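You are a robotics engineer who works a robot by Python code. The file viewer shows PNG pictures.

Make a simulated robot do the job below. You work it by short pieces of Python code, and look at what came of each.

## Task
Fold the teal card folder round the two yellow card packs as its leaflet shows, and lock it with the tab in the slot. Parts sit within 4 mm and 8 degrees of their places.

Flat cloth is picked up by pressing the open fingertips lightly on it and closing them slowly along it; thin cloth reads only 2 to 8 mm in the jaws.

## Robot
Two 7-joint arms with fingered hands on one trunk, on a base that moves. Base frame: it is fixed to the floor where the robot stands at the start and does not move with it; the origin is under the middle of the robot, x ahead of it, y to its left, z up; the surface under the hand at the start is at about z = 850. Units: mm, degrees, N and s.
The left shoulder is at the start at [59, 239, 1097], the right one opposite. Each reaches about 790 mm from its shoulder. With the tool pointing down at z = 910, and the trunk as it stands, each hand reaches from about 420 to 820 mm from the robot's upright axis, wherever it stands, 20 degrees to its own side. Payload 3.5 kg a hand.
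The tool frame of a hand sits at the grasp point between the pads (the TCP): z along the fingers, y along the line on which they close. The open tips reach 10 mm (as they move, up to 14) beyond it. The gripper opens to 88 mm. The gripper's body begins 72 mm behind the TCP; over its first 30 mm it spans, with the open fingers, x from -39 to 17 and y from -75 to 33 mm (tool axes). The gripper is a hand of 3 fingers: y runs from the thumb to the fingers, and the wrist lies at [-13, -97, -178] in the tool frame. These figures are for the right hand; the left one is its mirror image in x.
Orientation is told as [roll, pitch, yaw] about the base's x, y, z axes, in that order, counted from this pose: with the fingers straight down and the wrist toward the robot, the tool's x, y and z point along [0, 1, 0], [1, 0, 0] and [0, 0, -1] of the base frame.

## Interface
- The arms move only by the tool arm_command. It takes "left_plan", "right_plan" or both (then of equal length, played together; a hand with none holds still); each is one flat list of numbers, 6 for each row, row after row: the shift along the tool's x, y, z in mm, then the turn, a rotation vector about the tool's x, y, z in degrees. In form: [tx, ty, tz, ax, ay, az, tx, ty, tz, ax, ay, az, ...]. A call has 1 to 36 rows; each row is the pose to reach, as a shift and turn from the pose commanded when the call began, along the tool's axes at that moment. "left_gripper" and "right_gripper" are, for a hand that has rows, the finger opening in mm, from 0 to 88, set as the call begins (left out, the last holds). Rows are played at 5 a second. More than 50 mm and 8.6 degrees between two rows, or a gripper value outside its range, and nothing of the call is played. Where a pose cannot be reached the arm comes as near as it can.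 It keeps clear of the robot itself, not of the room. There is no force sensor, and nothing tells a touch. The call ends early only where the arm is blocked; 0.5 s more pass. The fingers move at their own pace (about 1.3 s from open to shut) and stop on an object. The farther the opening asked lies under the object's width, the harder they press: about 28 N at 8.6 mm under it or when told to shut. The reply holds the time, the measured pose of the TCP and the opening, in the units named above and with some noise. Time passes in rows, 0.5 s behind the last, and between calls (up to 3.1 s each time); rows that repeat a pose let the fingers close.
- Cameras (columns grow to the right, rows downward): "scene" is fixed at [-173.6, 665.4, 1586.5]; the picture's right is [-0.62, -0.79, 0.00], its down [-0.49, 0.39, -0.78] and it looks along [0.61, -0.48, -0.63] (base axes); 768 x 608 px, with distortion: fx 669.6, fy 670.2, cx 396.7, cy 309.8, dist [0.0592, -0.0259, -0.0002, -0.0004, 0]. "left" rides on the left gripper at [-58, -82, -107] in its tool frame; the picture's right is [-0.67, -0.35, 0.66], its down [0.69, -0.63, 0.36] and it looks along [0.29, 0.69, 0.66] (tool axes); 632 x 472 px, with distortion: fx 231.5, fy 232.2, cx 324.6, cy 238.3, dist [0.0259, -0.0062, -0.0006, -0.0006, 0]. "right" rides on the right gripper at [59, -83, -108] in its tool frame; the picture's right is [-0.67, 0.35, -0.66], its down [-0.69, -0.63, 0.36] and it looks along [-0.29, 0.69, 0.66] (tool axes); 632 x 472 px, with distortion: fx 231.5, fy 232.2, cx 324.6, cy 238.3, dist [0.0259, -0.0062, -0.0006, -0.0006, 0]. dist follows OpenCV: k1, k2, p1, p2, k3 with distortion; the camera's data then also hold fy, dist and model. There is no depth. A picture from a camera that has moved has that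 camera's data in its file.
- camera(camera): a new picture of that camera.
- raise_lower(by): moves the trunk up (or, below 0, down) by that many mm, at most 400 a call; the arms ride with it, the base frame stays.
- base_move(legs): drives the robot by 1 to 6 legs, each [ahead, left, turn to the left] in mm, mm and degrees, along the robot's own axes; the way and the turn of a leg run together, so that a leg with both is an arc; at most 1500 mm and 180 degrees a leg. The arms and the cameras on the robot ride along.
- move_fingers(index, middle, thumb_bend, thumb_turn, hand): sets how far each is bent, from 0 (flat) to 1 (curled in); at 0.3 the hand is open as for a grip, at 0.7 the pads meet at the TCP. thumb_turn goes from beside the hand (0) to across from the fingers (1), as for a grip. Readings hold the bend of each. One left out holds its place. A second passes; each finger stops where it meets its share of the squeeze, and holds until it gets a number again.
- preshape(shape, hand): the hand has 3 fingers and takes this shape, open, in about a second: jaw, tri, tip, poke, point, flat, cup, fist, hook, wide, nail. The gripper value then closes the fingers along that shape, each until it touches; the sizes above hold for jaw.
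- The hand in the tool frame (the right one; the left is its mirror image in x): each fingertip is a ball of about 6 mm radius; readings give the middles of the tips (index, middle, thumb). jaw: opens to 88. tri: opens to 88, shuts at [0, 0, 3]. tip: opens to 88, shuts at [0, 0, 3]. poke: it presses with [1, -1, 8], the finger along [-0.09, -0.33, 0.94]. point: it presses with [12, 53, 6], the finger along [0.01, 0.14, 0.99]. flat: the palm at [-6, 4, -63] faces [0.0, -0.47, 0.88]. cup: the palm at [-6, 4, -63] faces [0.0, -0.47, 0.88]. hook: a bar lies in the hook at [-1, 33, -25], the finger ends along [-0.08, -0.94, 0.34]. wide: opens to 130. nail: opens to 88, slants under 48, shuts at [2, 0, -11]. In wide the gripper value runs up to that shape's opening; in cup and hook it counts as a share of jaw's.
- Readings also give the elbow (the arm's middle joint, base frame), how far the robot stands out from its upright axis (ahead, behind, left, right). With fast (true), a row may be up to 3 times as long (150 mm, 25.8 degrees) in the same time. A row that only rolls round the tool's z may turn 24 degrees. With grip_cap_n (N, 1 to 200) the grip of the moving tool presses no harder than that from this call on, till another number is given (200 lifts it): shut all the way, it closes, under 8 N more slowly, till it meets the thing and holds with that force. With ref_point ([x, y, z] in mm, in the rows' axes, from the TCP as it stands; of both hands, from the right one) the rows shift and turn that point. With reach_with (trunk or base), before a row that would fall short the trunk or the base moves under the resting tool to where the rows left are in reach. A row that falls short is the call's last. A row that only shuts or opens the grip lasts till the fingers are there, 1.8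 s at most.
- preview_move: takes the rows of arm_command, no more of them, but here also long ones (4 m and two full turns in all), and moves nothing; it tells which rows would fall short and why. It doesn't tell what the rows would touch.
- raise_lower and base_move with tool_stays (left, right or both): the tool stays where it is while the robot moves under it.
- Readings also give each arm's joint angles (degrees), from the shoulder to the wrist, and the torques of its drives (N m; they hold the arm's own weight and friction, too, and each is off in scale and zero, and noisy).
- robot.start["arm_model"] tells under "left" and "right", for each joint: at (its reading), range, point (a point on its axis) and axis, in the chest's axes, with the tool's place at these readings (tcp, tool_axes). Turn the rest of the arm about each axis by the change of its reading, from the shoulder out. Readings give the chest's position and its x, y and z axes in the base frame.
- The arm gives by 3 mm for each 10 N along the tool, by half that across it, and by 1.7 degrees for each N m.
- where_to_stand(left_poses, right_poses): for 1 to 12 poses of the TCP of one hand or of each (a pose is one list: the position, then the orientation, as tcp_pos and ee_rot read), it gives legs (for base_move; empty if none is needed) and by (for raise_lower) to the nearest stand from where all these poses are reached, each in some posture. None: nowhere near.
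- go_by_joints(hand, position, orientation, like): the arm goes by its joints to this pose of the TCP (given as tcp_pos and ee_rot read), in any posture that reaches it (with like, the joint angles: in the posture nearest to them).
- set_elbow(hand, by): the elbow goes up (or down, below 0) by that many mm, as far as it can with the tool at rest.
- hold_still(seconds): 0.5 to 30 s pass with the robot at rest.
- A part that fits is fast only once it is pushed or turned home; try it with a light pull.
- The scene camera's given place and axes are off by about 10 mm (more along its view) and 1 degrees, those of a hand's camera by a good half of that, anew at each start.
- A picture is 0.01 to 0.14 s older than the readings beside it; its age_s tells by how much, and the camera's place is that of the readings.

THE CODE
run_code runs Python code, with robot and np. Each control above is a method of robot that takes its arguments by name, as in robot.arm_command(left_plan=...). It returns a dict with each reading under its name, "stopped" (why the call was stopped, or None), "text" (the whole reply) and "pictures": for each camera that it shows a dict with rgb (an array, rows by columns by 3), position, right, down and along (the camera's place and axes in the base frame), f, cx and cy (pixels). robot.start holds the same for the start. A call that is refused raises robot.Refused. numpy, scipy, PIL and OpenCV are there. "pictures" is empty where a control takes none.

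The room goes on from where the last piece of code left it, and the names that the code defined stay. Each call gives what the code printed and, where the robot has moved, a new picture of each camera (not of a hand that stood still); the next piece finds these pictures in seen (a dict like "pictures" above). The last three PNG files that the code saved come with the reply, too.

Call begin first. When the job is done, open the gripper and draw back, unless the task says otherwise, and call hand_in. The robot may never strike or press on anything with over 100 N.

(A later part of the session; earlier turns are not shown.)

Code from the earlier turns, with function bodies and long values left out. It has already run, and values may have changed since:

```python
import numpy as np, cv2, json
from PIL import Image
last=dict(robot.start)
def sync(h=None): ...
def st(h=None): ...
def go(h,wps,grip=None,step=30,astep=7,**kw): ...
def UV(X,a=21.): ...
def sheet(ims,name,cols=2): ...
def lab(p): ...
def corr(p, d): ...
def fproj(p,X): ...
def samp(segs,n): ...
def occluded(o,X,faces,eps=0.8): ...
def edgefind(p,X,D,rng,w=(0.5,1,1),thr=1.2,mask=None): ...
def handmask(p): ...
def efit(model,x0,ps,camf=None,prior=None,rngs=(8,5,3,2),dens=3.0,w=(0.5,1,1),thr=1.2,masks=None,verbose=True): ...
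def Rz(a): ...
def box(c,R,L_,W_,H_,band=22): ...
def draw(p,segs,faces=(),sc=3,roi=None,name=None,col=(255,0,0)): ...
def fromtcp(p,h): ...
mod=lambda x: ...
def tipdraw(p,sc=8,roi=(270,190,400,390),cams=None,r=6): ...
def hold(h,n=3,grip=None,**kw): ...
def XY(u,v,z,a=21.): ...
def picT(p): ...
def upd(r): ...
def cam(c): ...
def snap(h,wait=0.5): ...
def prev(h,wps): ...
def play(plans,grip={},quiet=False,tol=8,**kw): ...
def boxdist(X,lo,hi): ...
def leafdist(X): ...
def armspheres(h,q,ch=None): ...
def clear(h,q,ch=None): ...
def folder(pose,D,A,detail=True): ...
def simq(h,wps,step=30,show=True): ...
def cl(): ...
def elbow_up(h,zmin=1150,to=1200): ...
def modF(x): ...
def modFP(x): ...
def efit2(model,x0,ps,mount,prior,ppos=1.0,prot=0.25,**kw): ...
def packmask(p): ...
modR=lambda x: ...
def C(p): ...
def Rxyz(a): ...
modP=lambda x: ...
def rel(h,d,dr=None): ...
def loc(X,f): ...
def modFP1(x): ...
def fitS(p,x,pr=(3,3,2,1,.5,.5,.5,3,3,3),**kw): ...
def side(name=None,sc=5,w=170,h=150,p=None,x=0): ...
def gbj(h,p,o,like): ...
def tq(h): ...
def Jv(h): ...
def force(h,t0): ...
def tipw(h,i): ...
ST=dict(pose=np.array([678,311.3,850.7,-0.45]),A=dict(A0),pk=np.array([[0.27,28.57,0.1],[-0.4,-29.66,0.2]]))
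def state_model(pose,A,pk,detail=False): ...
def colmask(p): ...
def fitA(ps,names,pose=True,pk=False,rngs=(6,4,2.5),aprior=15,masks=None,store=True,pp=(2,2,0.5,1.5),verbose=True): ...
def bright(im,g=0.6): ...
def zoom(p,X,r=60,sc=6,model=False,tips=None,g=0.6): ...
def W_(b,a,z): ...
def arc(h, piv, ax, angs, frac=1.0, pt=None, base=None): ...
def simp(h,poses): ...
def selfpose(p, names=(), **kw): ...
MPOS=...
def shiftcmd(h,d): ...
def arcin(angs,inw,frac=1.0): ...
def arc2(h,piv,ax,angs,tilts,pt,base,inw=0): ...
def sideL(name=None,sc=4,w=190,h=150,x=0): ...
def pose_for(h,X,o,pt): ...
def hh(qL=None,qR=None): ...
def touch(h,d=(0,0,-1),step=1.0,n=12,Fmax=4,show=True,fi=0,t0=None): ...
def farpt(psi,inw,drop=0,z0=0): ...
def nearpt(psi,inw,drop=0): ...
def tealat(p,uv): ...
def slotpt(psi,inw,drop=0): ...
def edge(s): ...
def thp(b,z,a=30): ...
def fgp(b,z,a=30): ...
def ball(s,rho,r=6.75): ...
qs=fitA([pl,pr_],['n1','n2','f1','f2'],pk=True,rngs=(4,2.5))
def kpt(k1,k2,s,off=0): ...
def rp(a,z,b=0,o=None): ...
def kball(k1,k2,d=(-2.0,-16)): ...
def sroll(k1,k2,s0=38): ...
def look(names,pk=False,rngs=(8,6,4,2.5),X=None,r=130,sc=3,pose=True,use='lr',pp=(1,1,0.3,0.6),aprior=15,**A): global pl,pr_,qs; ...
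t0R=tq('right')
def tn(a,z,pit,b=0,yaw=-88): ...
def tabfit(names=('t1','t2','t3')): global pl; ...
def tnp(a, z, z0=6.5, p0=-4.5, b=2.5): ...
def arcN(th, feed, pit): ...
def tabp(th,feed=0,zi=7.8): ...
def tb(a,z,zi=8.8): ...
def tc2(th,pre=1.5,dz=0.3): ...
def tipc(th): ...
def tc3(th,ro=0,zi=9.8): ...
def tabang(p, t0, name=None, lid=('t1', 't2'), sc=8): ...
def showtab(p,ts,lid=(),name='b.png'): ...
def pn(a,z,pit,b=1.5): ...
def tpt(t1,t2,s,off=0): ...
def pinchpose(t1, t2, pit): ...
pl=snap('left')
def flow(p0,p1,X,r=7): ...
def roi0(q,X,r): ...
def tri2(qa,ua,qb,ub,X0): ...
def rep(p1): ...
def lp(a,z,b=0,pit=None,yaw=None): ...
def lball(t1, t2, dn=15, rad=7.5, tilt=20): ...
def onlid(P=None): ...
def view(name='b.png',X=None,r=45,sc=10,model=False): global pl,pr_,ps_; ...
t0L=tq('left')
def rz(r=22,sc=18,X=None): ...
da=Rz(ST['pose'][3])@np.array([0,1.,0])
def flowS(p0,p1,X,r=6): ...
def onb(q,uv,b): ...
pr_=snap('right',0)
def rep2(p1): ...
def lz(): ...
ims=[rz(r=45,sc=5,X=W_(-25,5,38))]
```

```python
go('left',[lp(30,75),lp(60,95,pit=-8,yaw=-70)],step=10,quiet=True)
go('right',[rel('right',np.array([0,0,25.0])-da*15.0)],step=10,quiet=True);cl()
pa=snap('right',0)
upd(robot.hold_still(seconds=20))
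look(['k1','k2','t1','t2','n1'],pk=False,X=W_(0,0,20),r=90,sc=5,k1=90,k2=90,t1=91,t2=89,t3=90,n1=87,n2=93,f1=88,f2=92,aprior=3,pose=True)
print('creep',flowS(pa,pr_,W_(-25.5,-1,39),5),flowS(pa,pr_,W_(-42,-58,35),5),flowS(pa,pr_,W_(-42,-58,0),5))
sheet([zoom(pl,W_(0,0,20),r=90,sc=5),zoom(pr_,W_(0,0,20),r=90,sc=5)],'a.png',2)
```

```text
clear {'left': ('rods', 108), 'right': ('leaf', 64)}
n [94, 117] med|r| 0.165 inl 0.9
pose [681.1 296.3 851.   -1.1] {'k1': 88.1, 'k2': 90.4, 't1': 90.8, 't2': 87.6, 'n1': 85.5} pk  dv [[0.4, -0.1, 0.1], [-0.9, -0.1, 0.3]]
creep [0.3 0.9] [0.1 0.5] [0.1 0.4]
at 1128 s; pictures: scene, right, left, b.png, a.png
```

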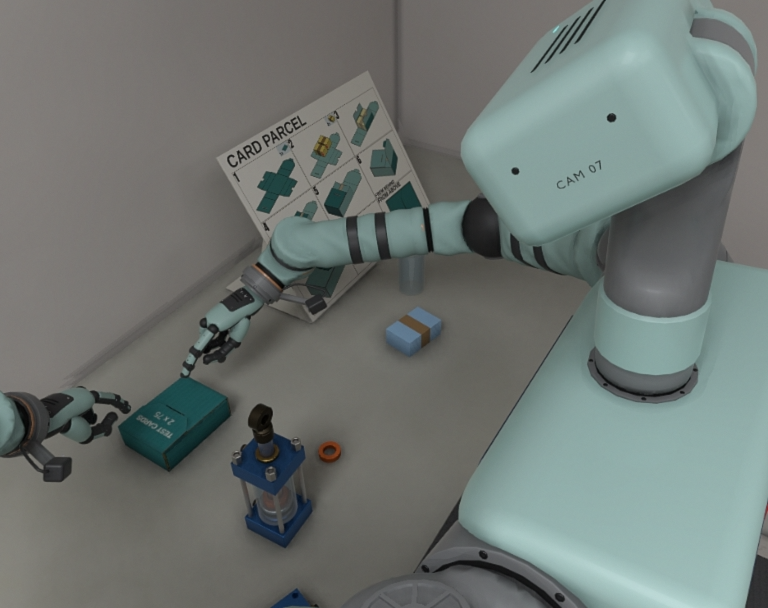

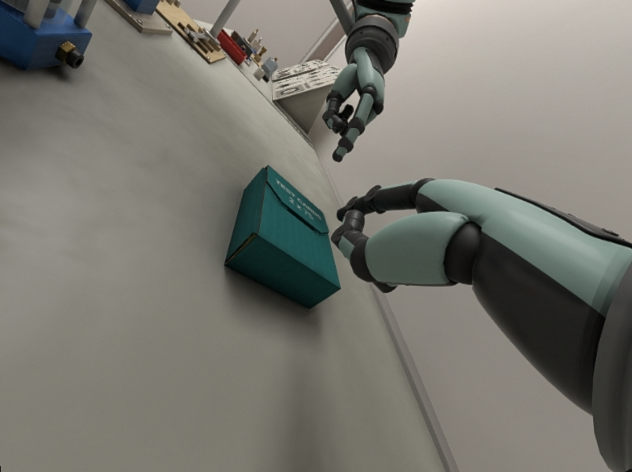

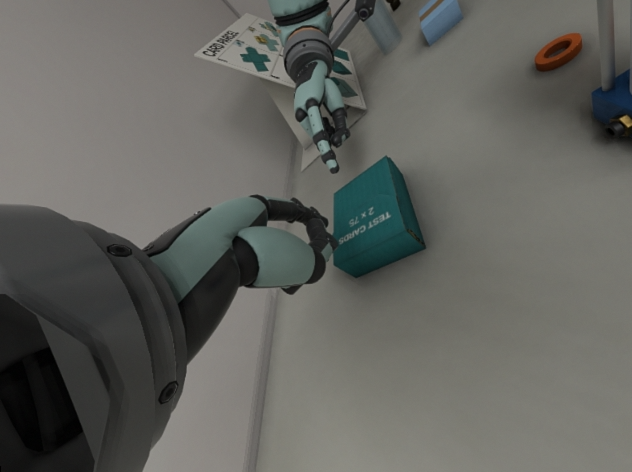

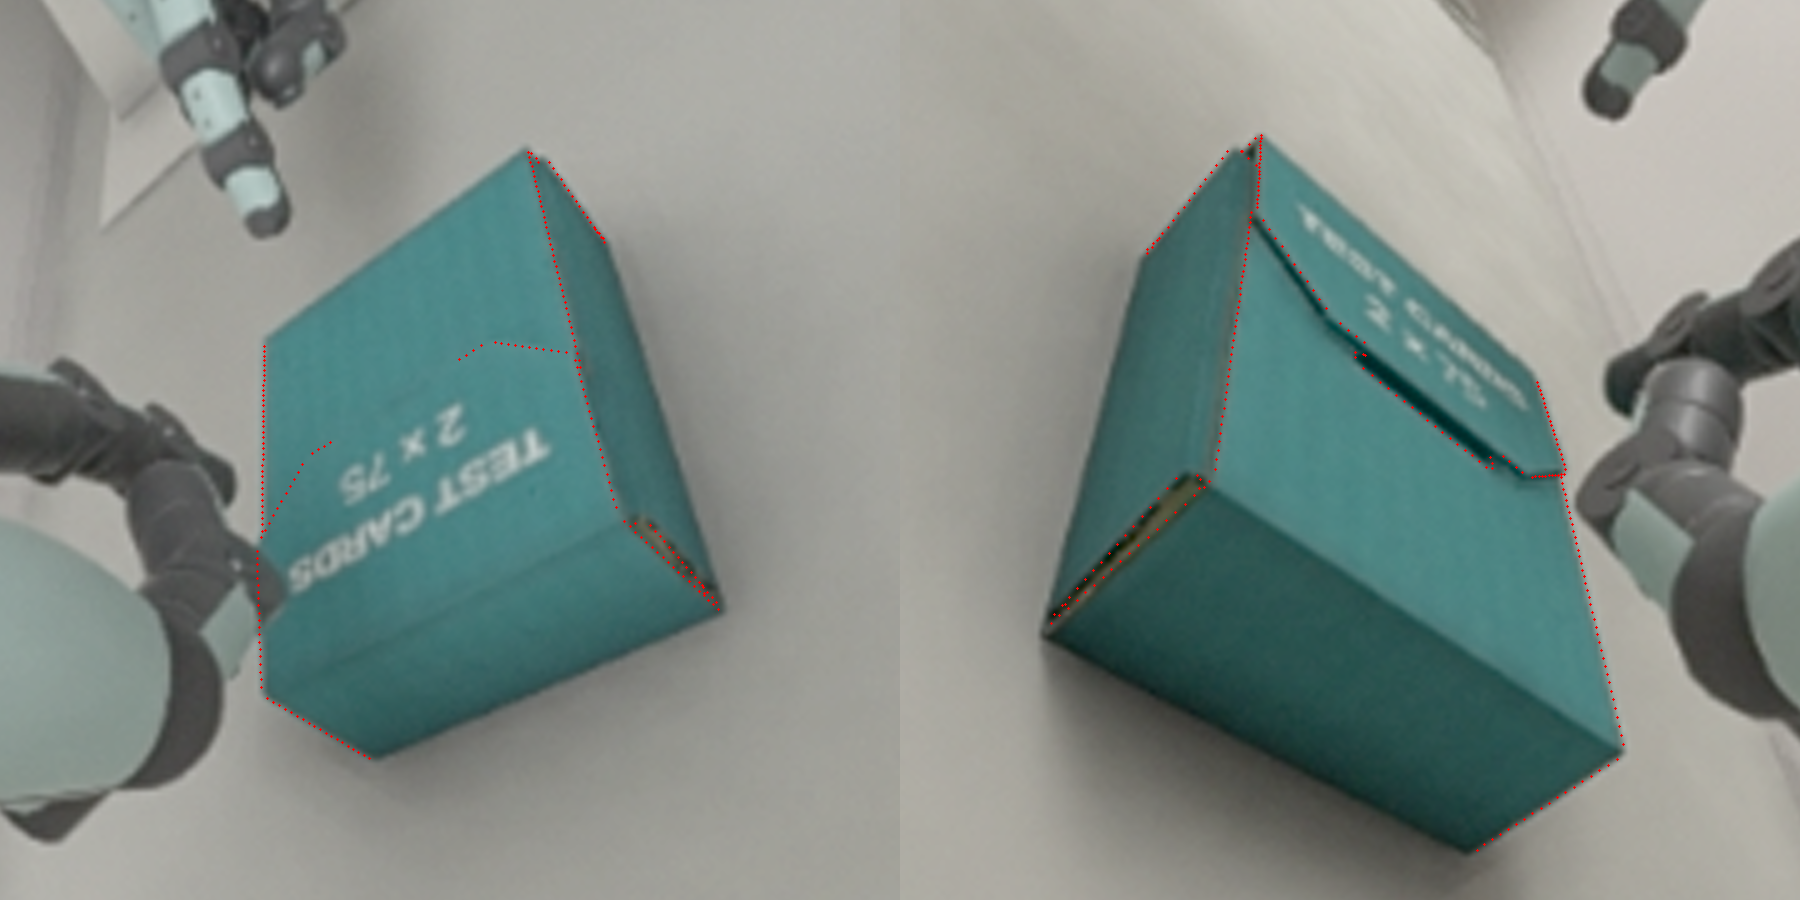

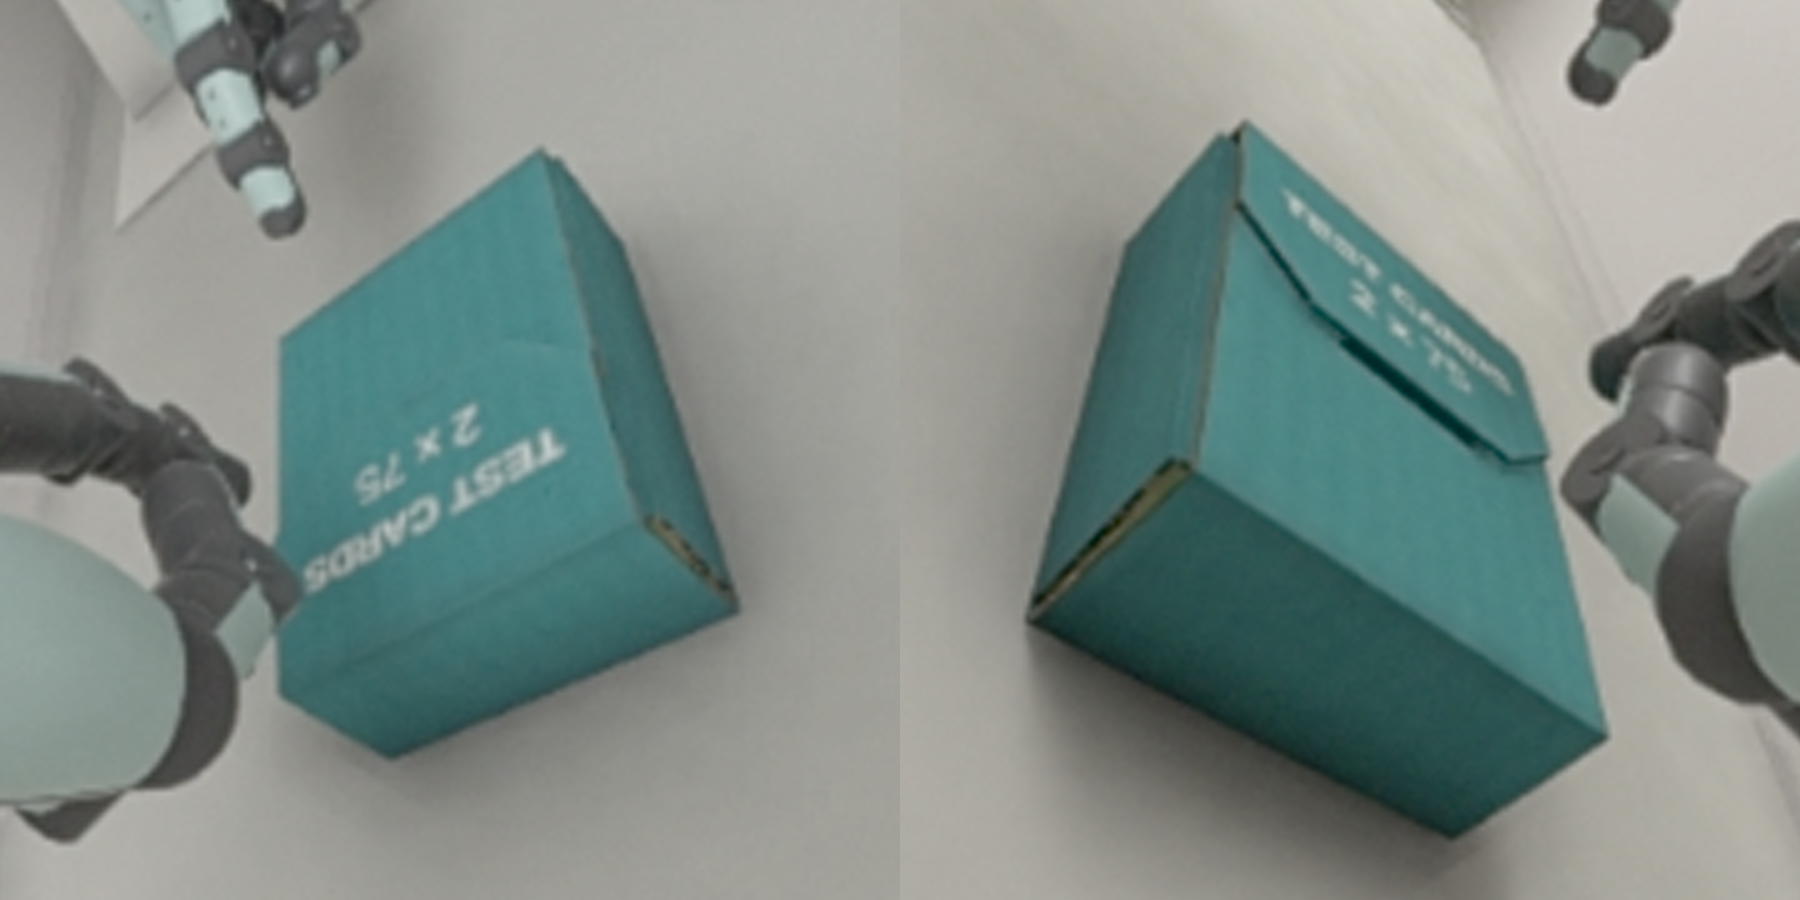

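```python
for b in (60,80,100):
    print(b,end=' ');simq('left',[lp(70,110,b=b,pit=5,yaw=-88)],step=15)
w=[lp(70,110,b=85,pit=5,yaw=-88)]
print(loc(w[0][0]+w[0][1]@MPOS['left'],ST['pose']).round())
prev('left',w)
```

```text
60  sim left [ 91.  16. -87.   4. 164. -96. -58.] clear ('wall', 90) margin 0 err 26.9
80  sim left [ 90.  15. -87.   2. 164. -96. -59.] clear ('wall', 91) margin 0 err 47.7
100  sim left [ 90.  23. -90.  20. 162. -87. -56.] clear ('wall', 91) margin 2 err 67.2
[ 32. 192. 229.]
['left hand would fall short: row 1 (row 1: the arm is stretched; short by 42.0 mm and 8.0 degrees; the last pose is in reach with the trunk moved by -150.0 mm; with reach_with the robot looks for a place from which the rows are in reach)']
at 1128 s; pictures: scene
```

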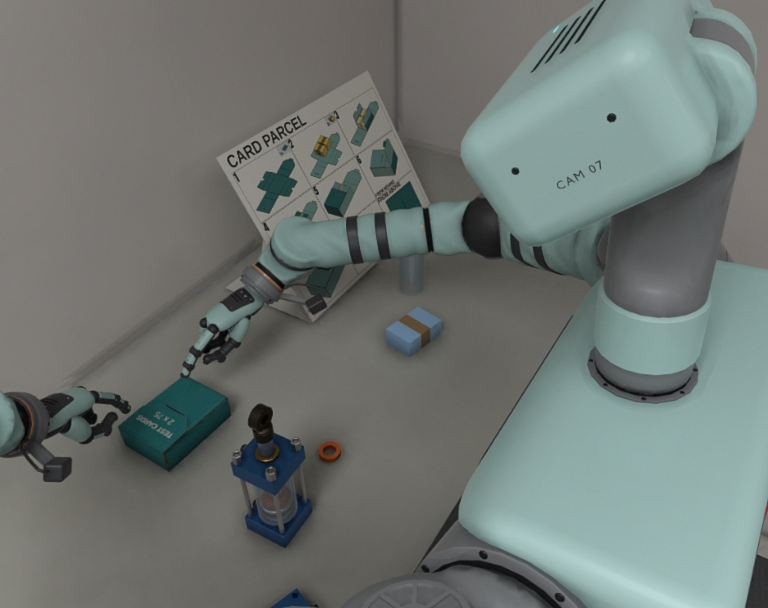

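```python
w=[lp(75,80,b=18,pit=2,yaw=-82)]
q_,wr=simq('left',w,step=15)
print(loc(w[0][0]+w[0][1]@MPOS['left'],ST['pose']).round())
go('left',w,step=10);cl()
look(['k1','k2','t1','t2','n1'],pk=False,X=W_(0,10,20),r=80,sc=6,aprior=3,pose=True)
sheet([zoom(qs[0],W_(0,20,20),r=70,sc=7),zoom(qs[1],W_(0,-20,20),r=70,sc=7)],'a.png',2)
```

```text
sim left [ 83.  36. -77.  46. 143. -73. -46.] clear ('rods', 109) margin 21 err 0.1
[-48. 197. 192.]
l [704.7, 421.9, 932.4] [0.1, 2.1, -82.3] err [-0.  -2.4 -0.1] [ 0.1 -0.1 -0.3] gap 80.5 j [ 83  36 -77  48 142 -73 -45] elb [438.0, 618.0, 1164.0]
clear {'left': ('rods', 115), 'right': ('leaf', 63)}
n [75, 124] med|r| 0.146 inl 0.86
pose [675.8 299.  851.    0.4] {'k1': 87.6, 'k2': 91.2, 't1': 88.0, 't2': 91.8, 'n1': 86.6} pk  dv [[-0.2, 2.3, 0.3], [-0.6, 0.3, -0.2]]
at 1129 s; pictures: scene, left, b.png, a.png
```

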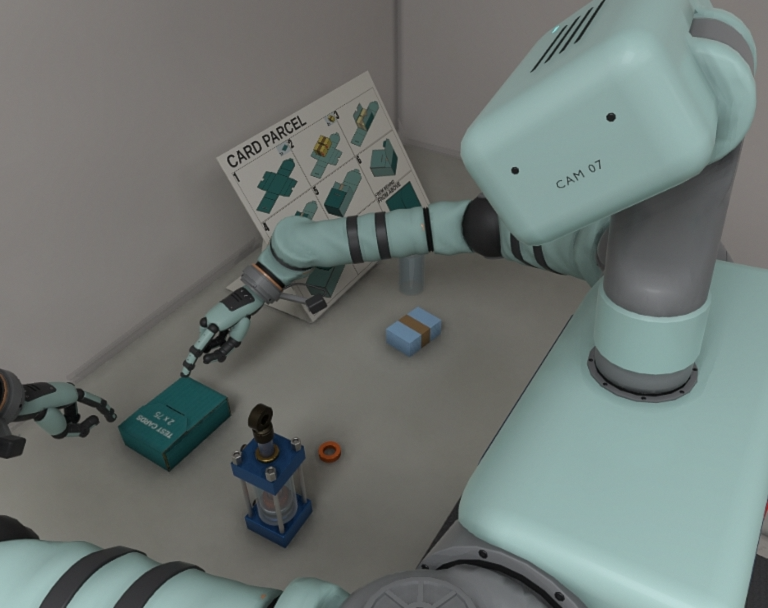

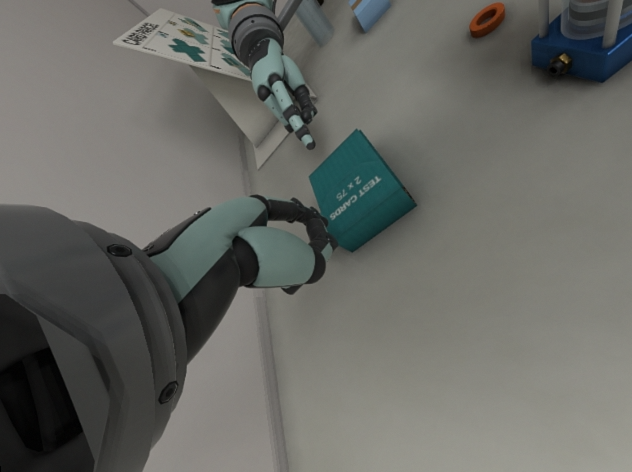

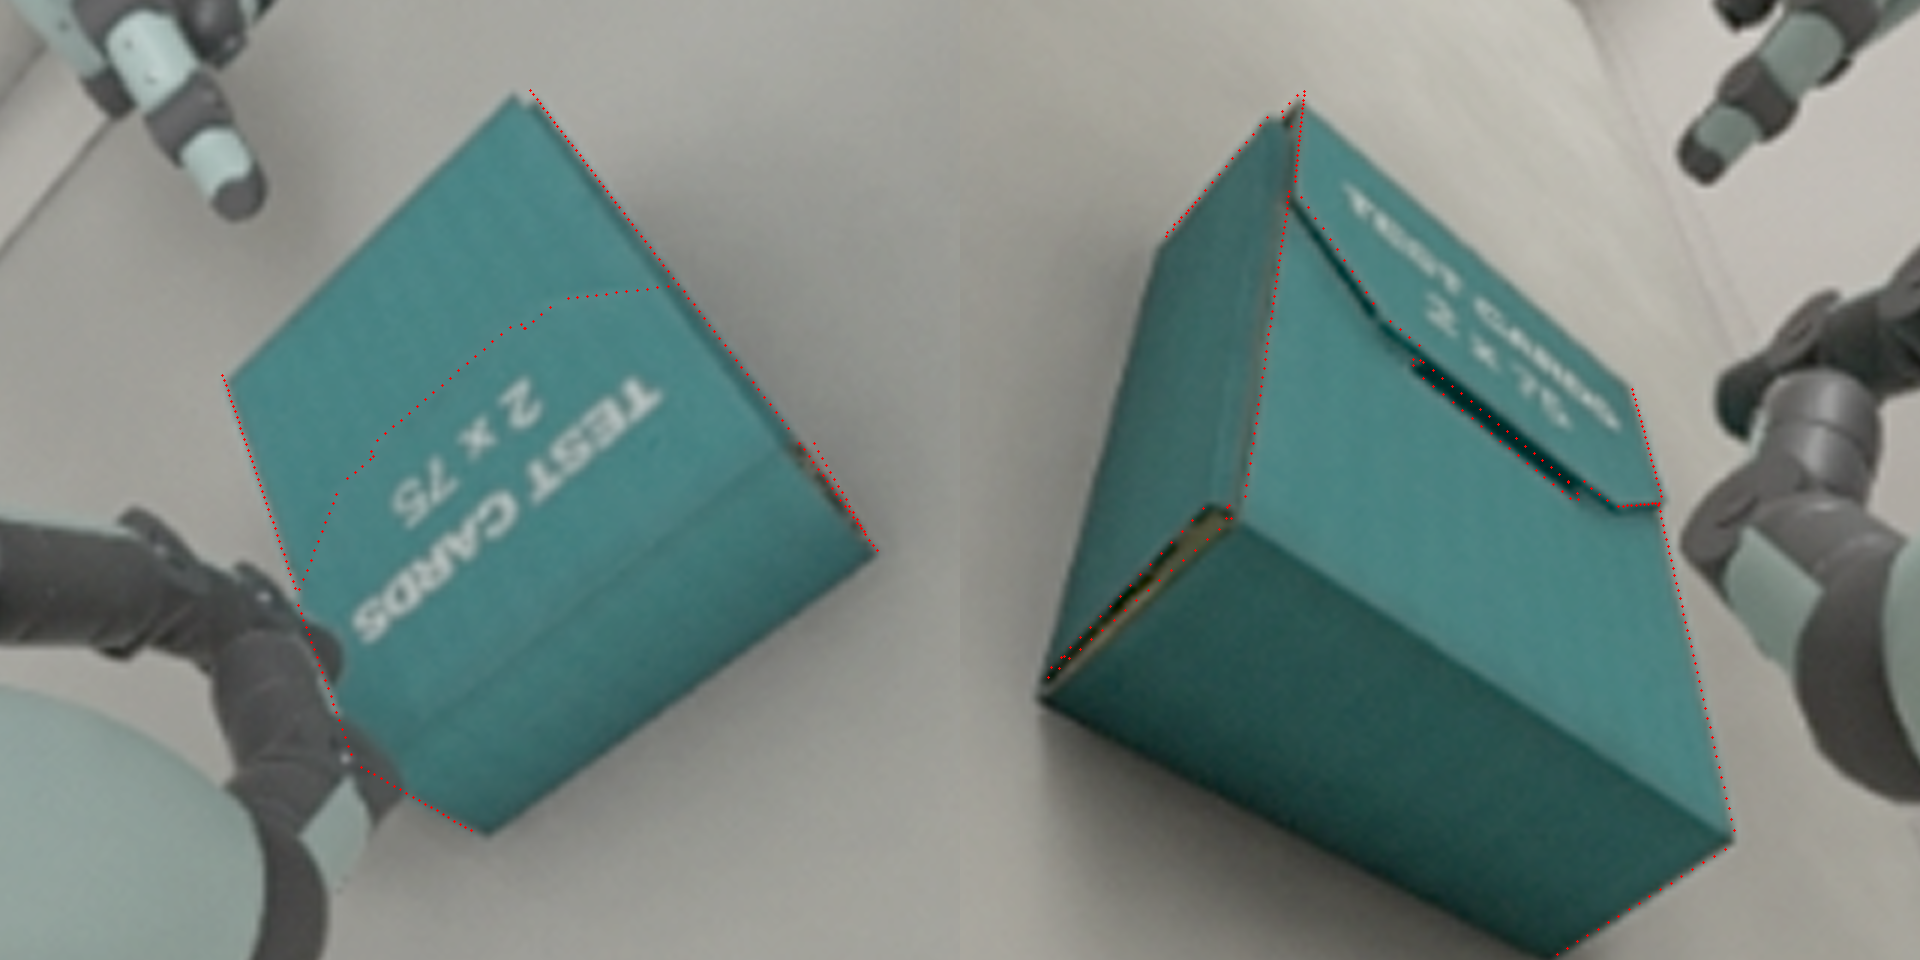

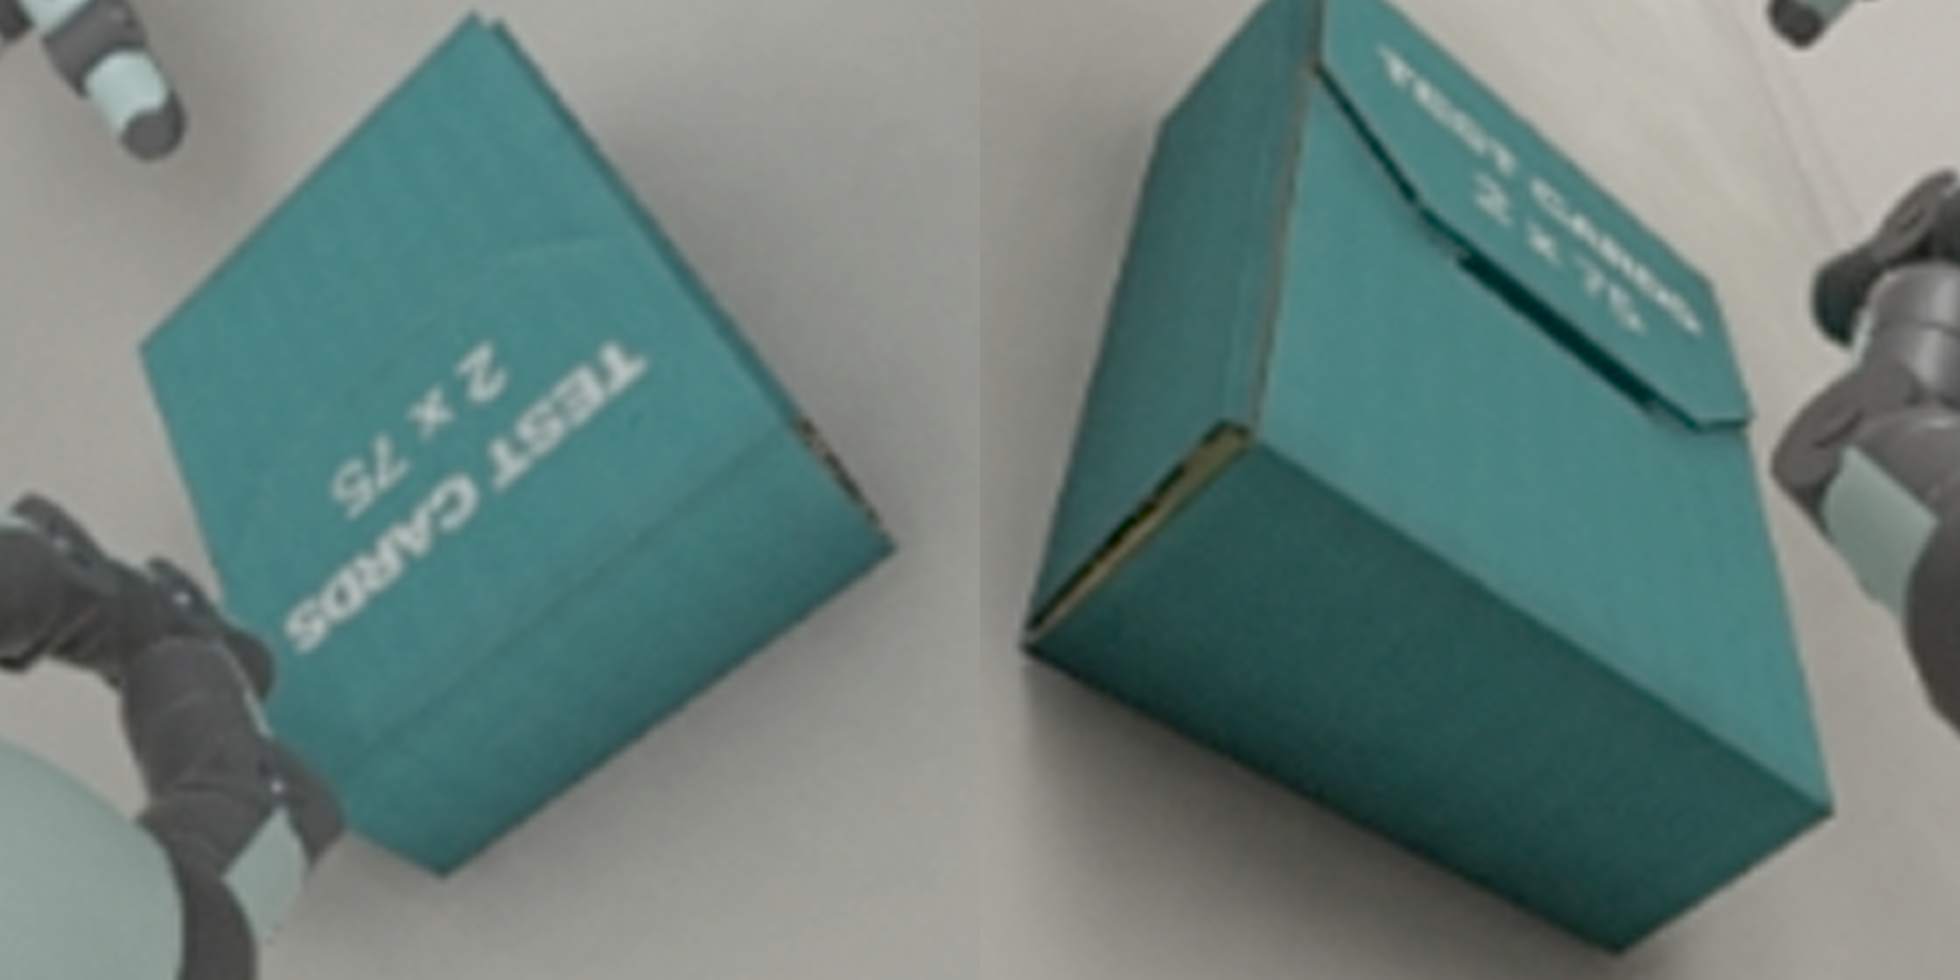

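```python
ST['pose']=np.array([679.8,298.5,850.9,-1.2])
w=[lp(110,95,b=15,pit=-4,yaw=-80)]
simq('left',w,step=15);go('left',w,step=12,quiet=True)
pl=snap('left');Image.fromarray(zoom(pl,W_(10,30,20),r=60,sc=12)).save('a.png')
wl=[lp(140,170,b=-10,pit=-5,yaw=-65)]
wr=[rel('right',[0,0,60]),rel('right',[-40,-40,110])]
simq('left',wl,step=15);simq('right',wr,step=15)
```

```text
sim left [ 78.  44. -72.  53. 146. -72. -49.] clear ('rods', 107) margin 18 err 0.0
 sim left [ 80.  64. -72.  83. 134. -58. -24.] clear ('rods', 112) margin 23 err 0.0
 sim right [ 64.  62. -56.  91. 138. -49. -40.] clear ('leaf', 71) margin 26 err 0.4
at 1131 s; pictures: scene, left, a.png
```

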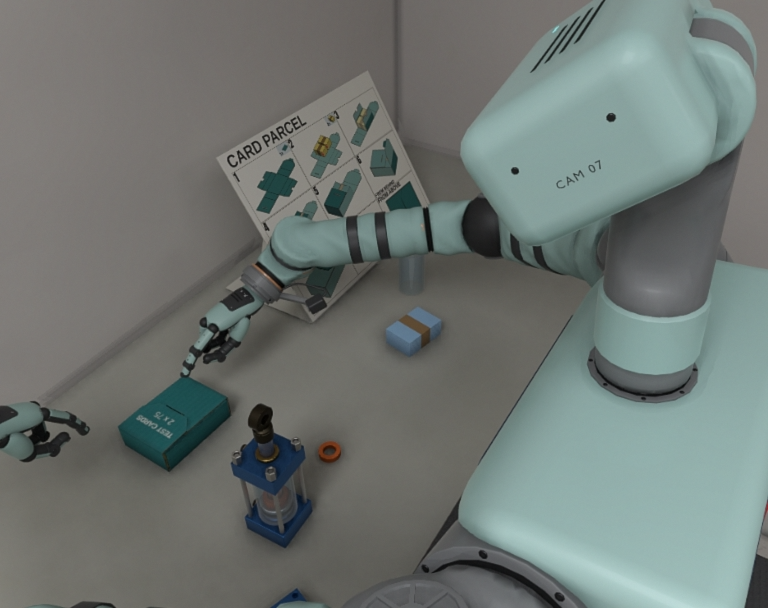

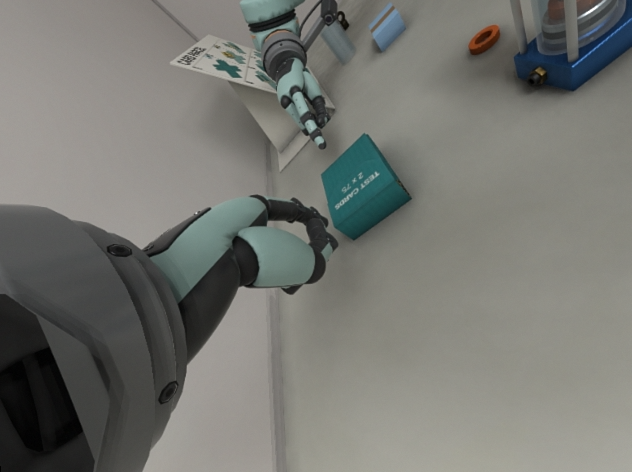

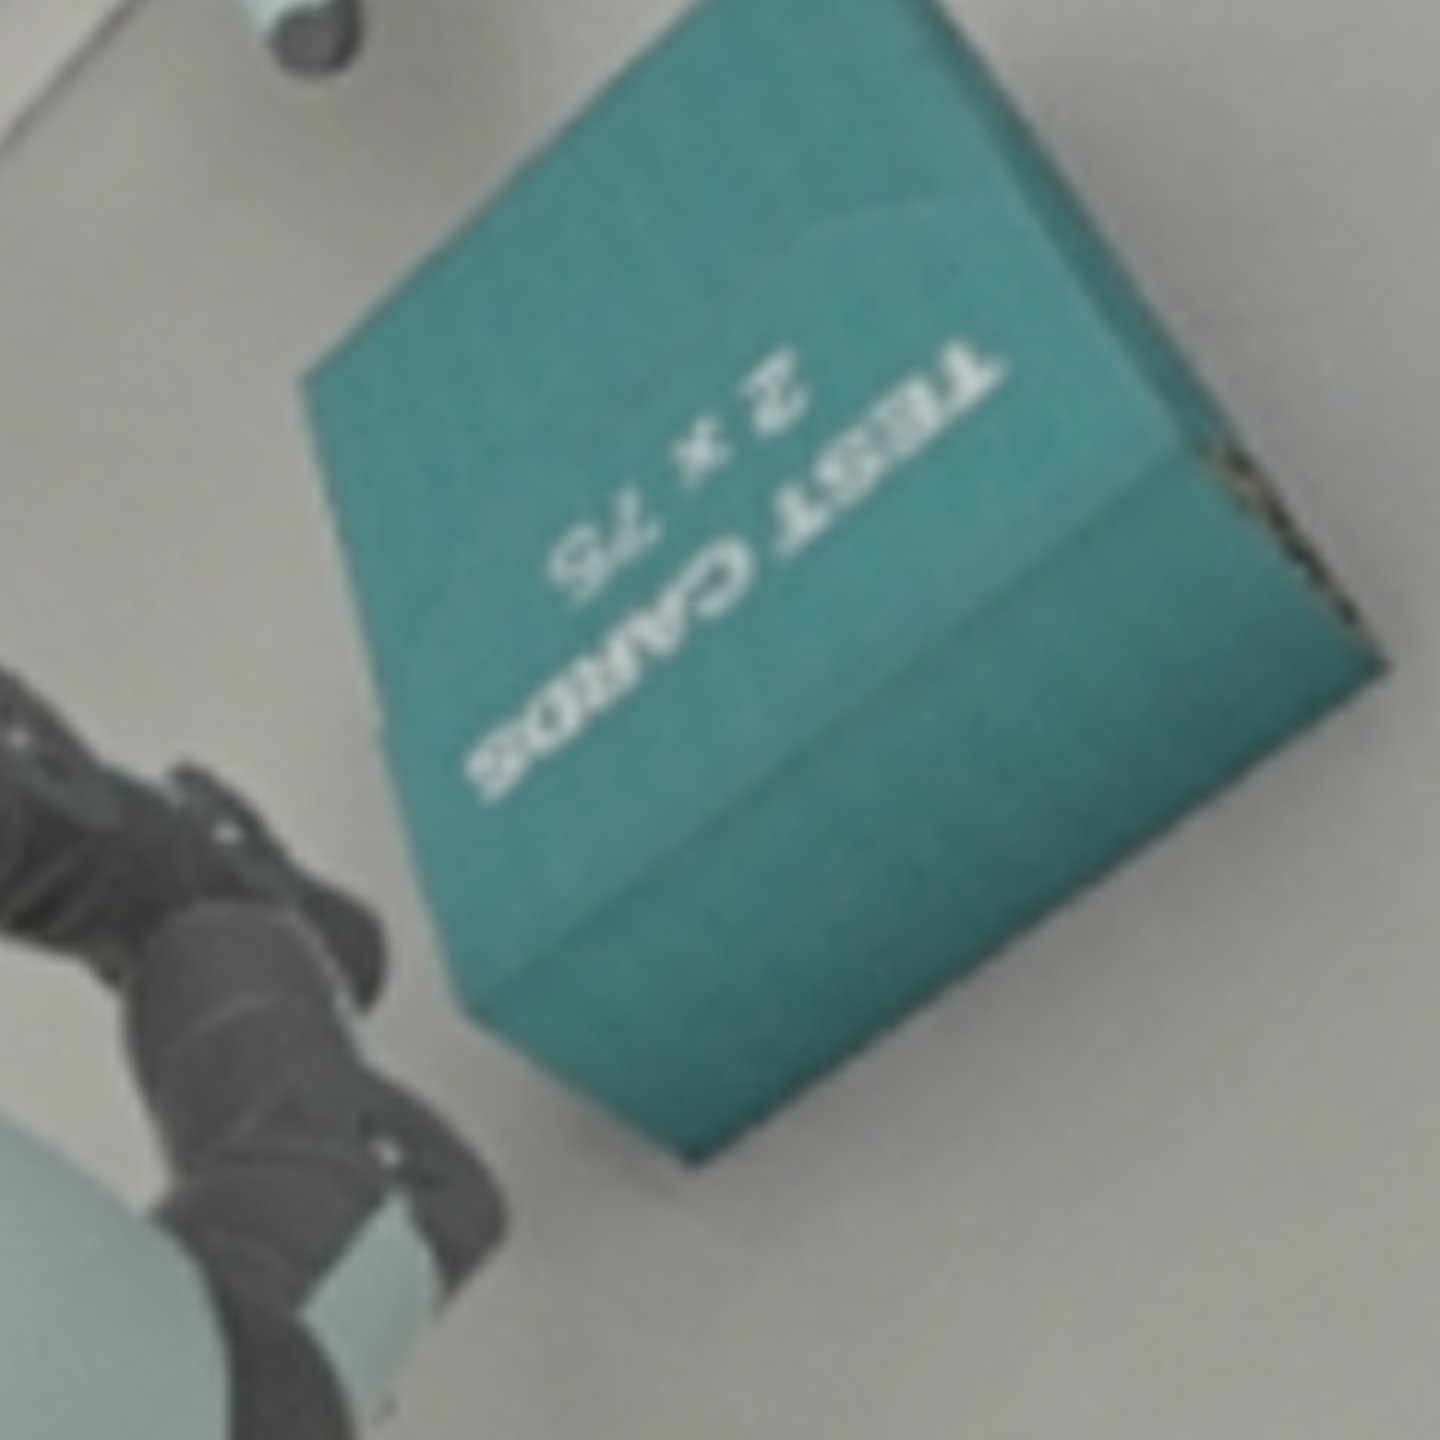

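```python
go('left',wl,step=15,quiet=True);go('right',wr,step=15,quiet=True);cl()
for h in('left','right'):
    upd(robot.preshape(shape='jaw',hand=h));sync(h);hold(h,2,grip=88,quiet=True)
st();cl()
pa=snap('right',0)
upd(robot.hold_still(seconds=15))
pr_=snap('right',0);ps_=cam('scene')
sheet([zoom(pa,W_(0,0,20),r=70,sc=5),zoom(pr_,W_(0,0,20),r=70,sc=5),zoom(ps_,W_(0,0,20),r=70,sc=5)],'a.png',3)
Image.fromarray(np.hstack([robot.start['pictures']['scene']['rgb'],ps_['rgb']])).save('b.png')
```

```text
clear {'left': ('rods', 151), 'right': ('leaf', 135)}
left [662.2, 488.4, 1015.6] [-0.4, -4.8, -65.0] gap 87.7 j [81.1, 63.4, -72.7, 82.8, 133.9, -58.5, -23.3] elb [376.0, 740.0, 1210.0]
right [635.8, 172.5, 1017.2] [0.1, -23.8, 72.2] gap 81.2 j [63.7, 62.5, -55.1, 90.7, 138.6, -49.4, -40.0] elb [357.0, -144.0, 1149.0]
clear {'left': ('rods', 152), 'right': ('leaf', 135)}
at 1156 s; pictures: scene, right, left, b.png
```

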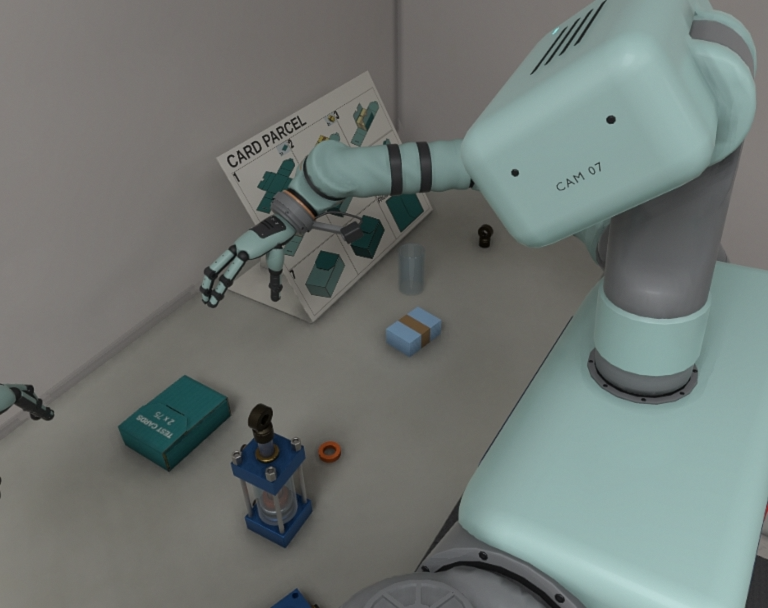

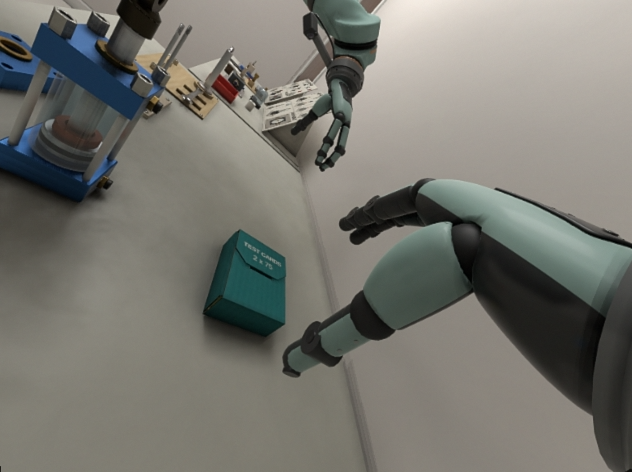

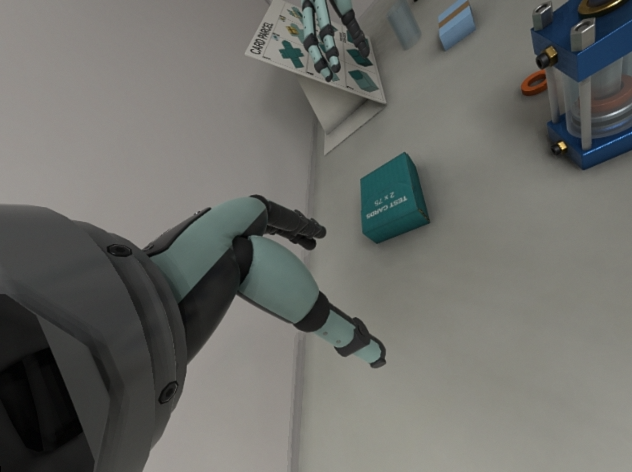

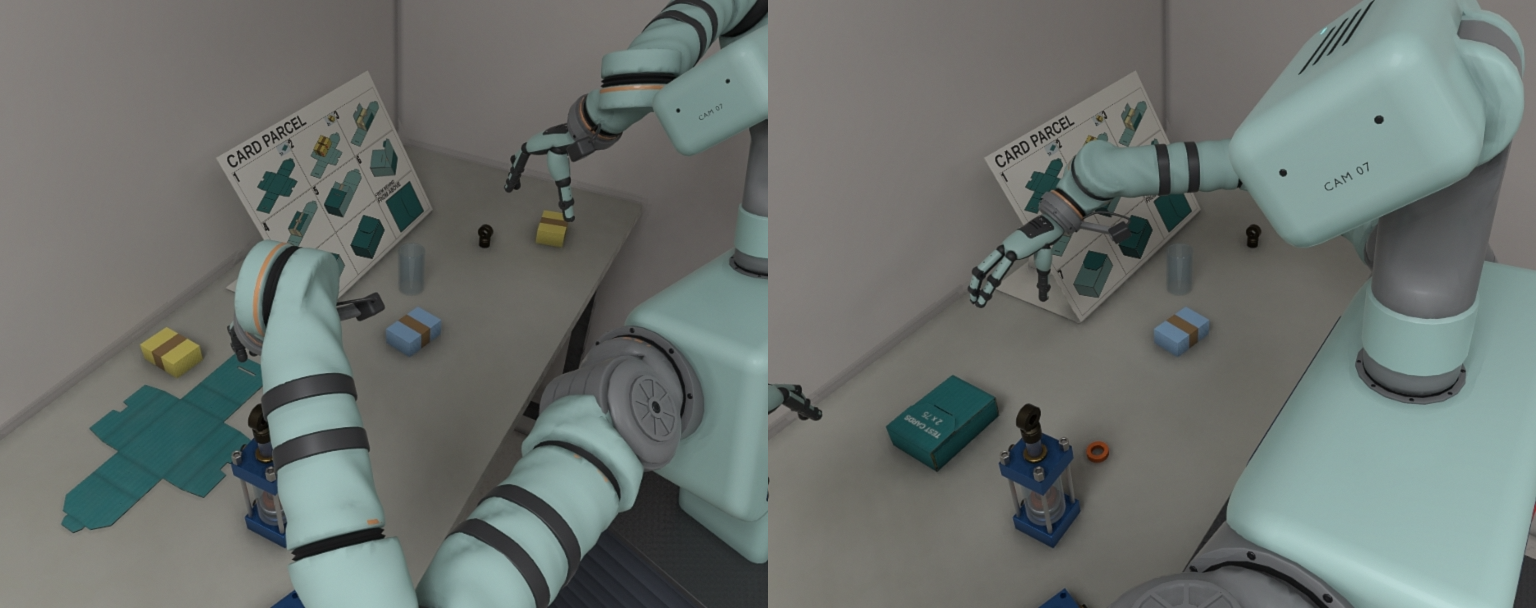

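Request:
hand_in()

```text
Handed in.
```

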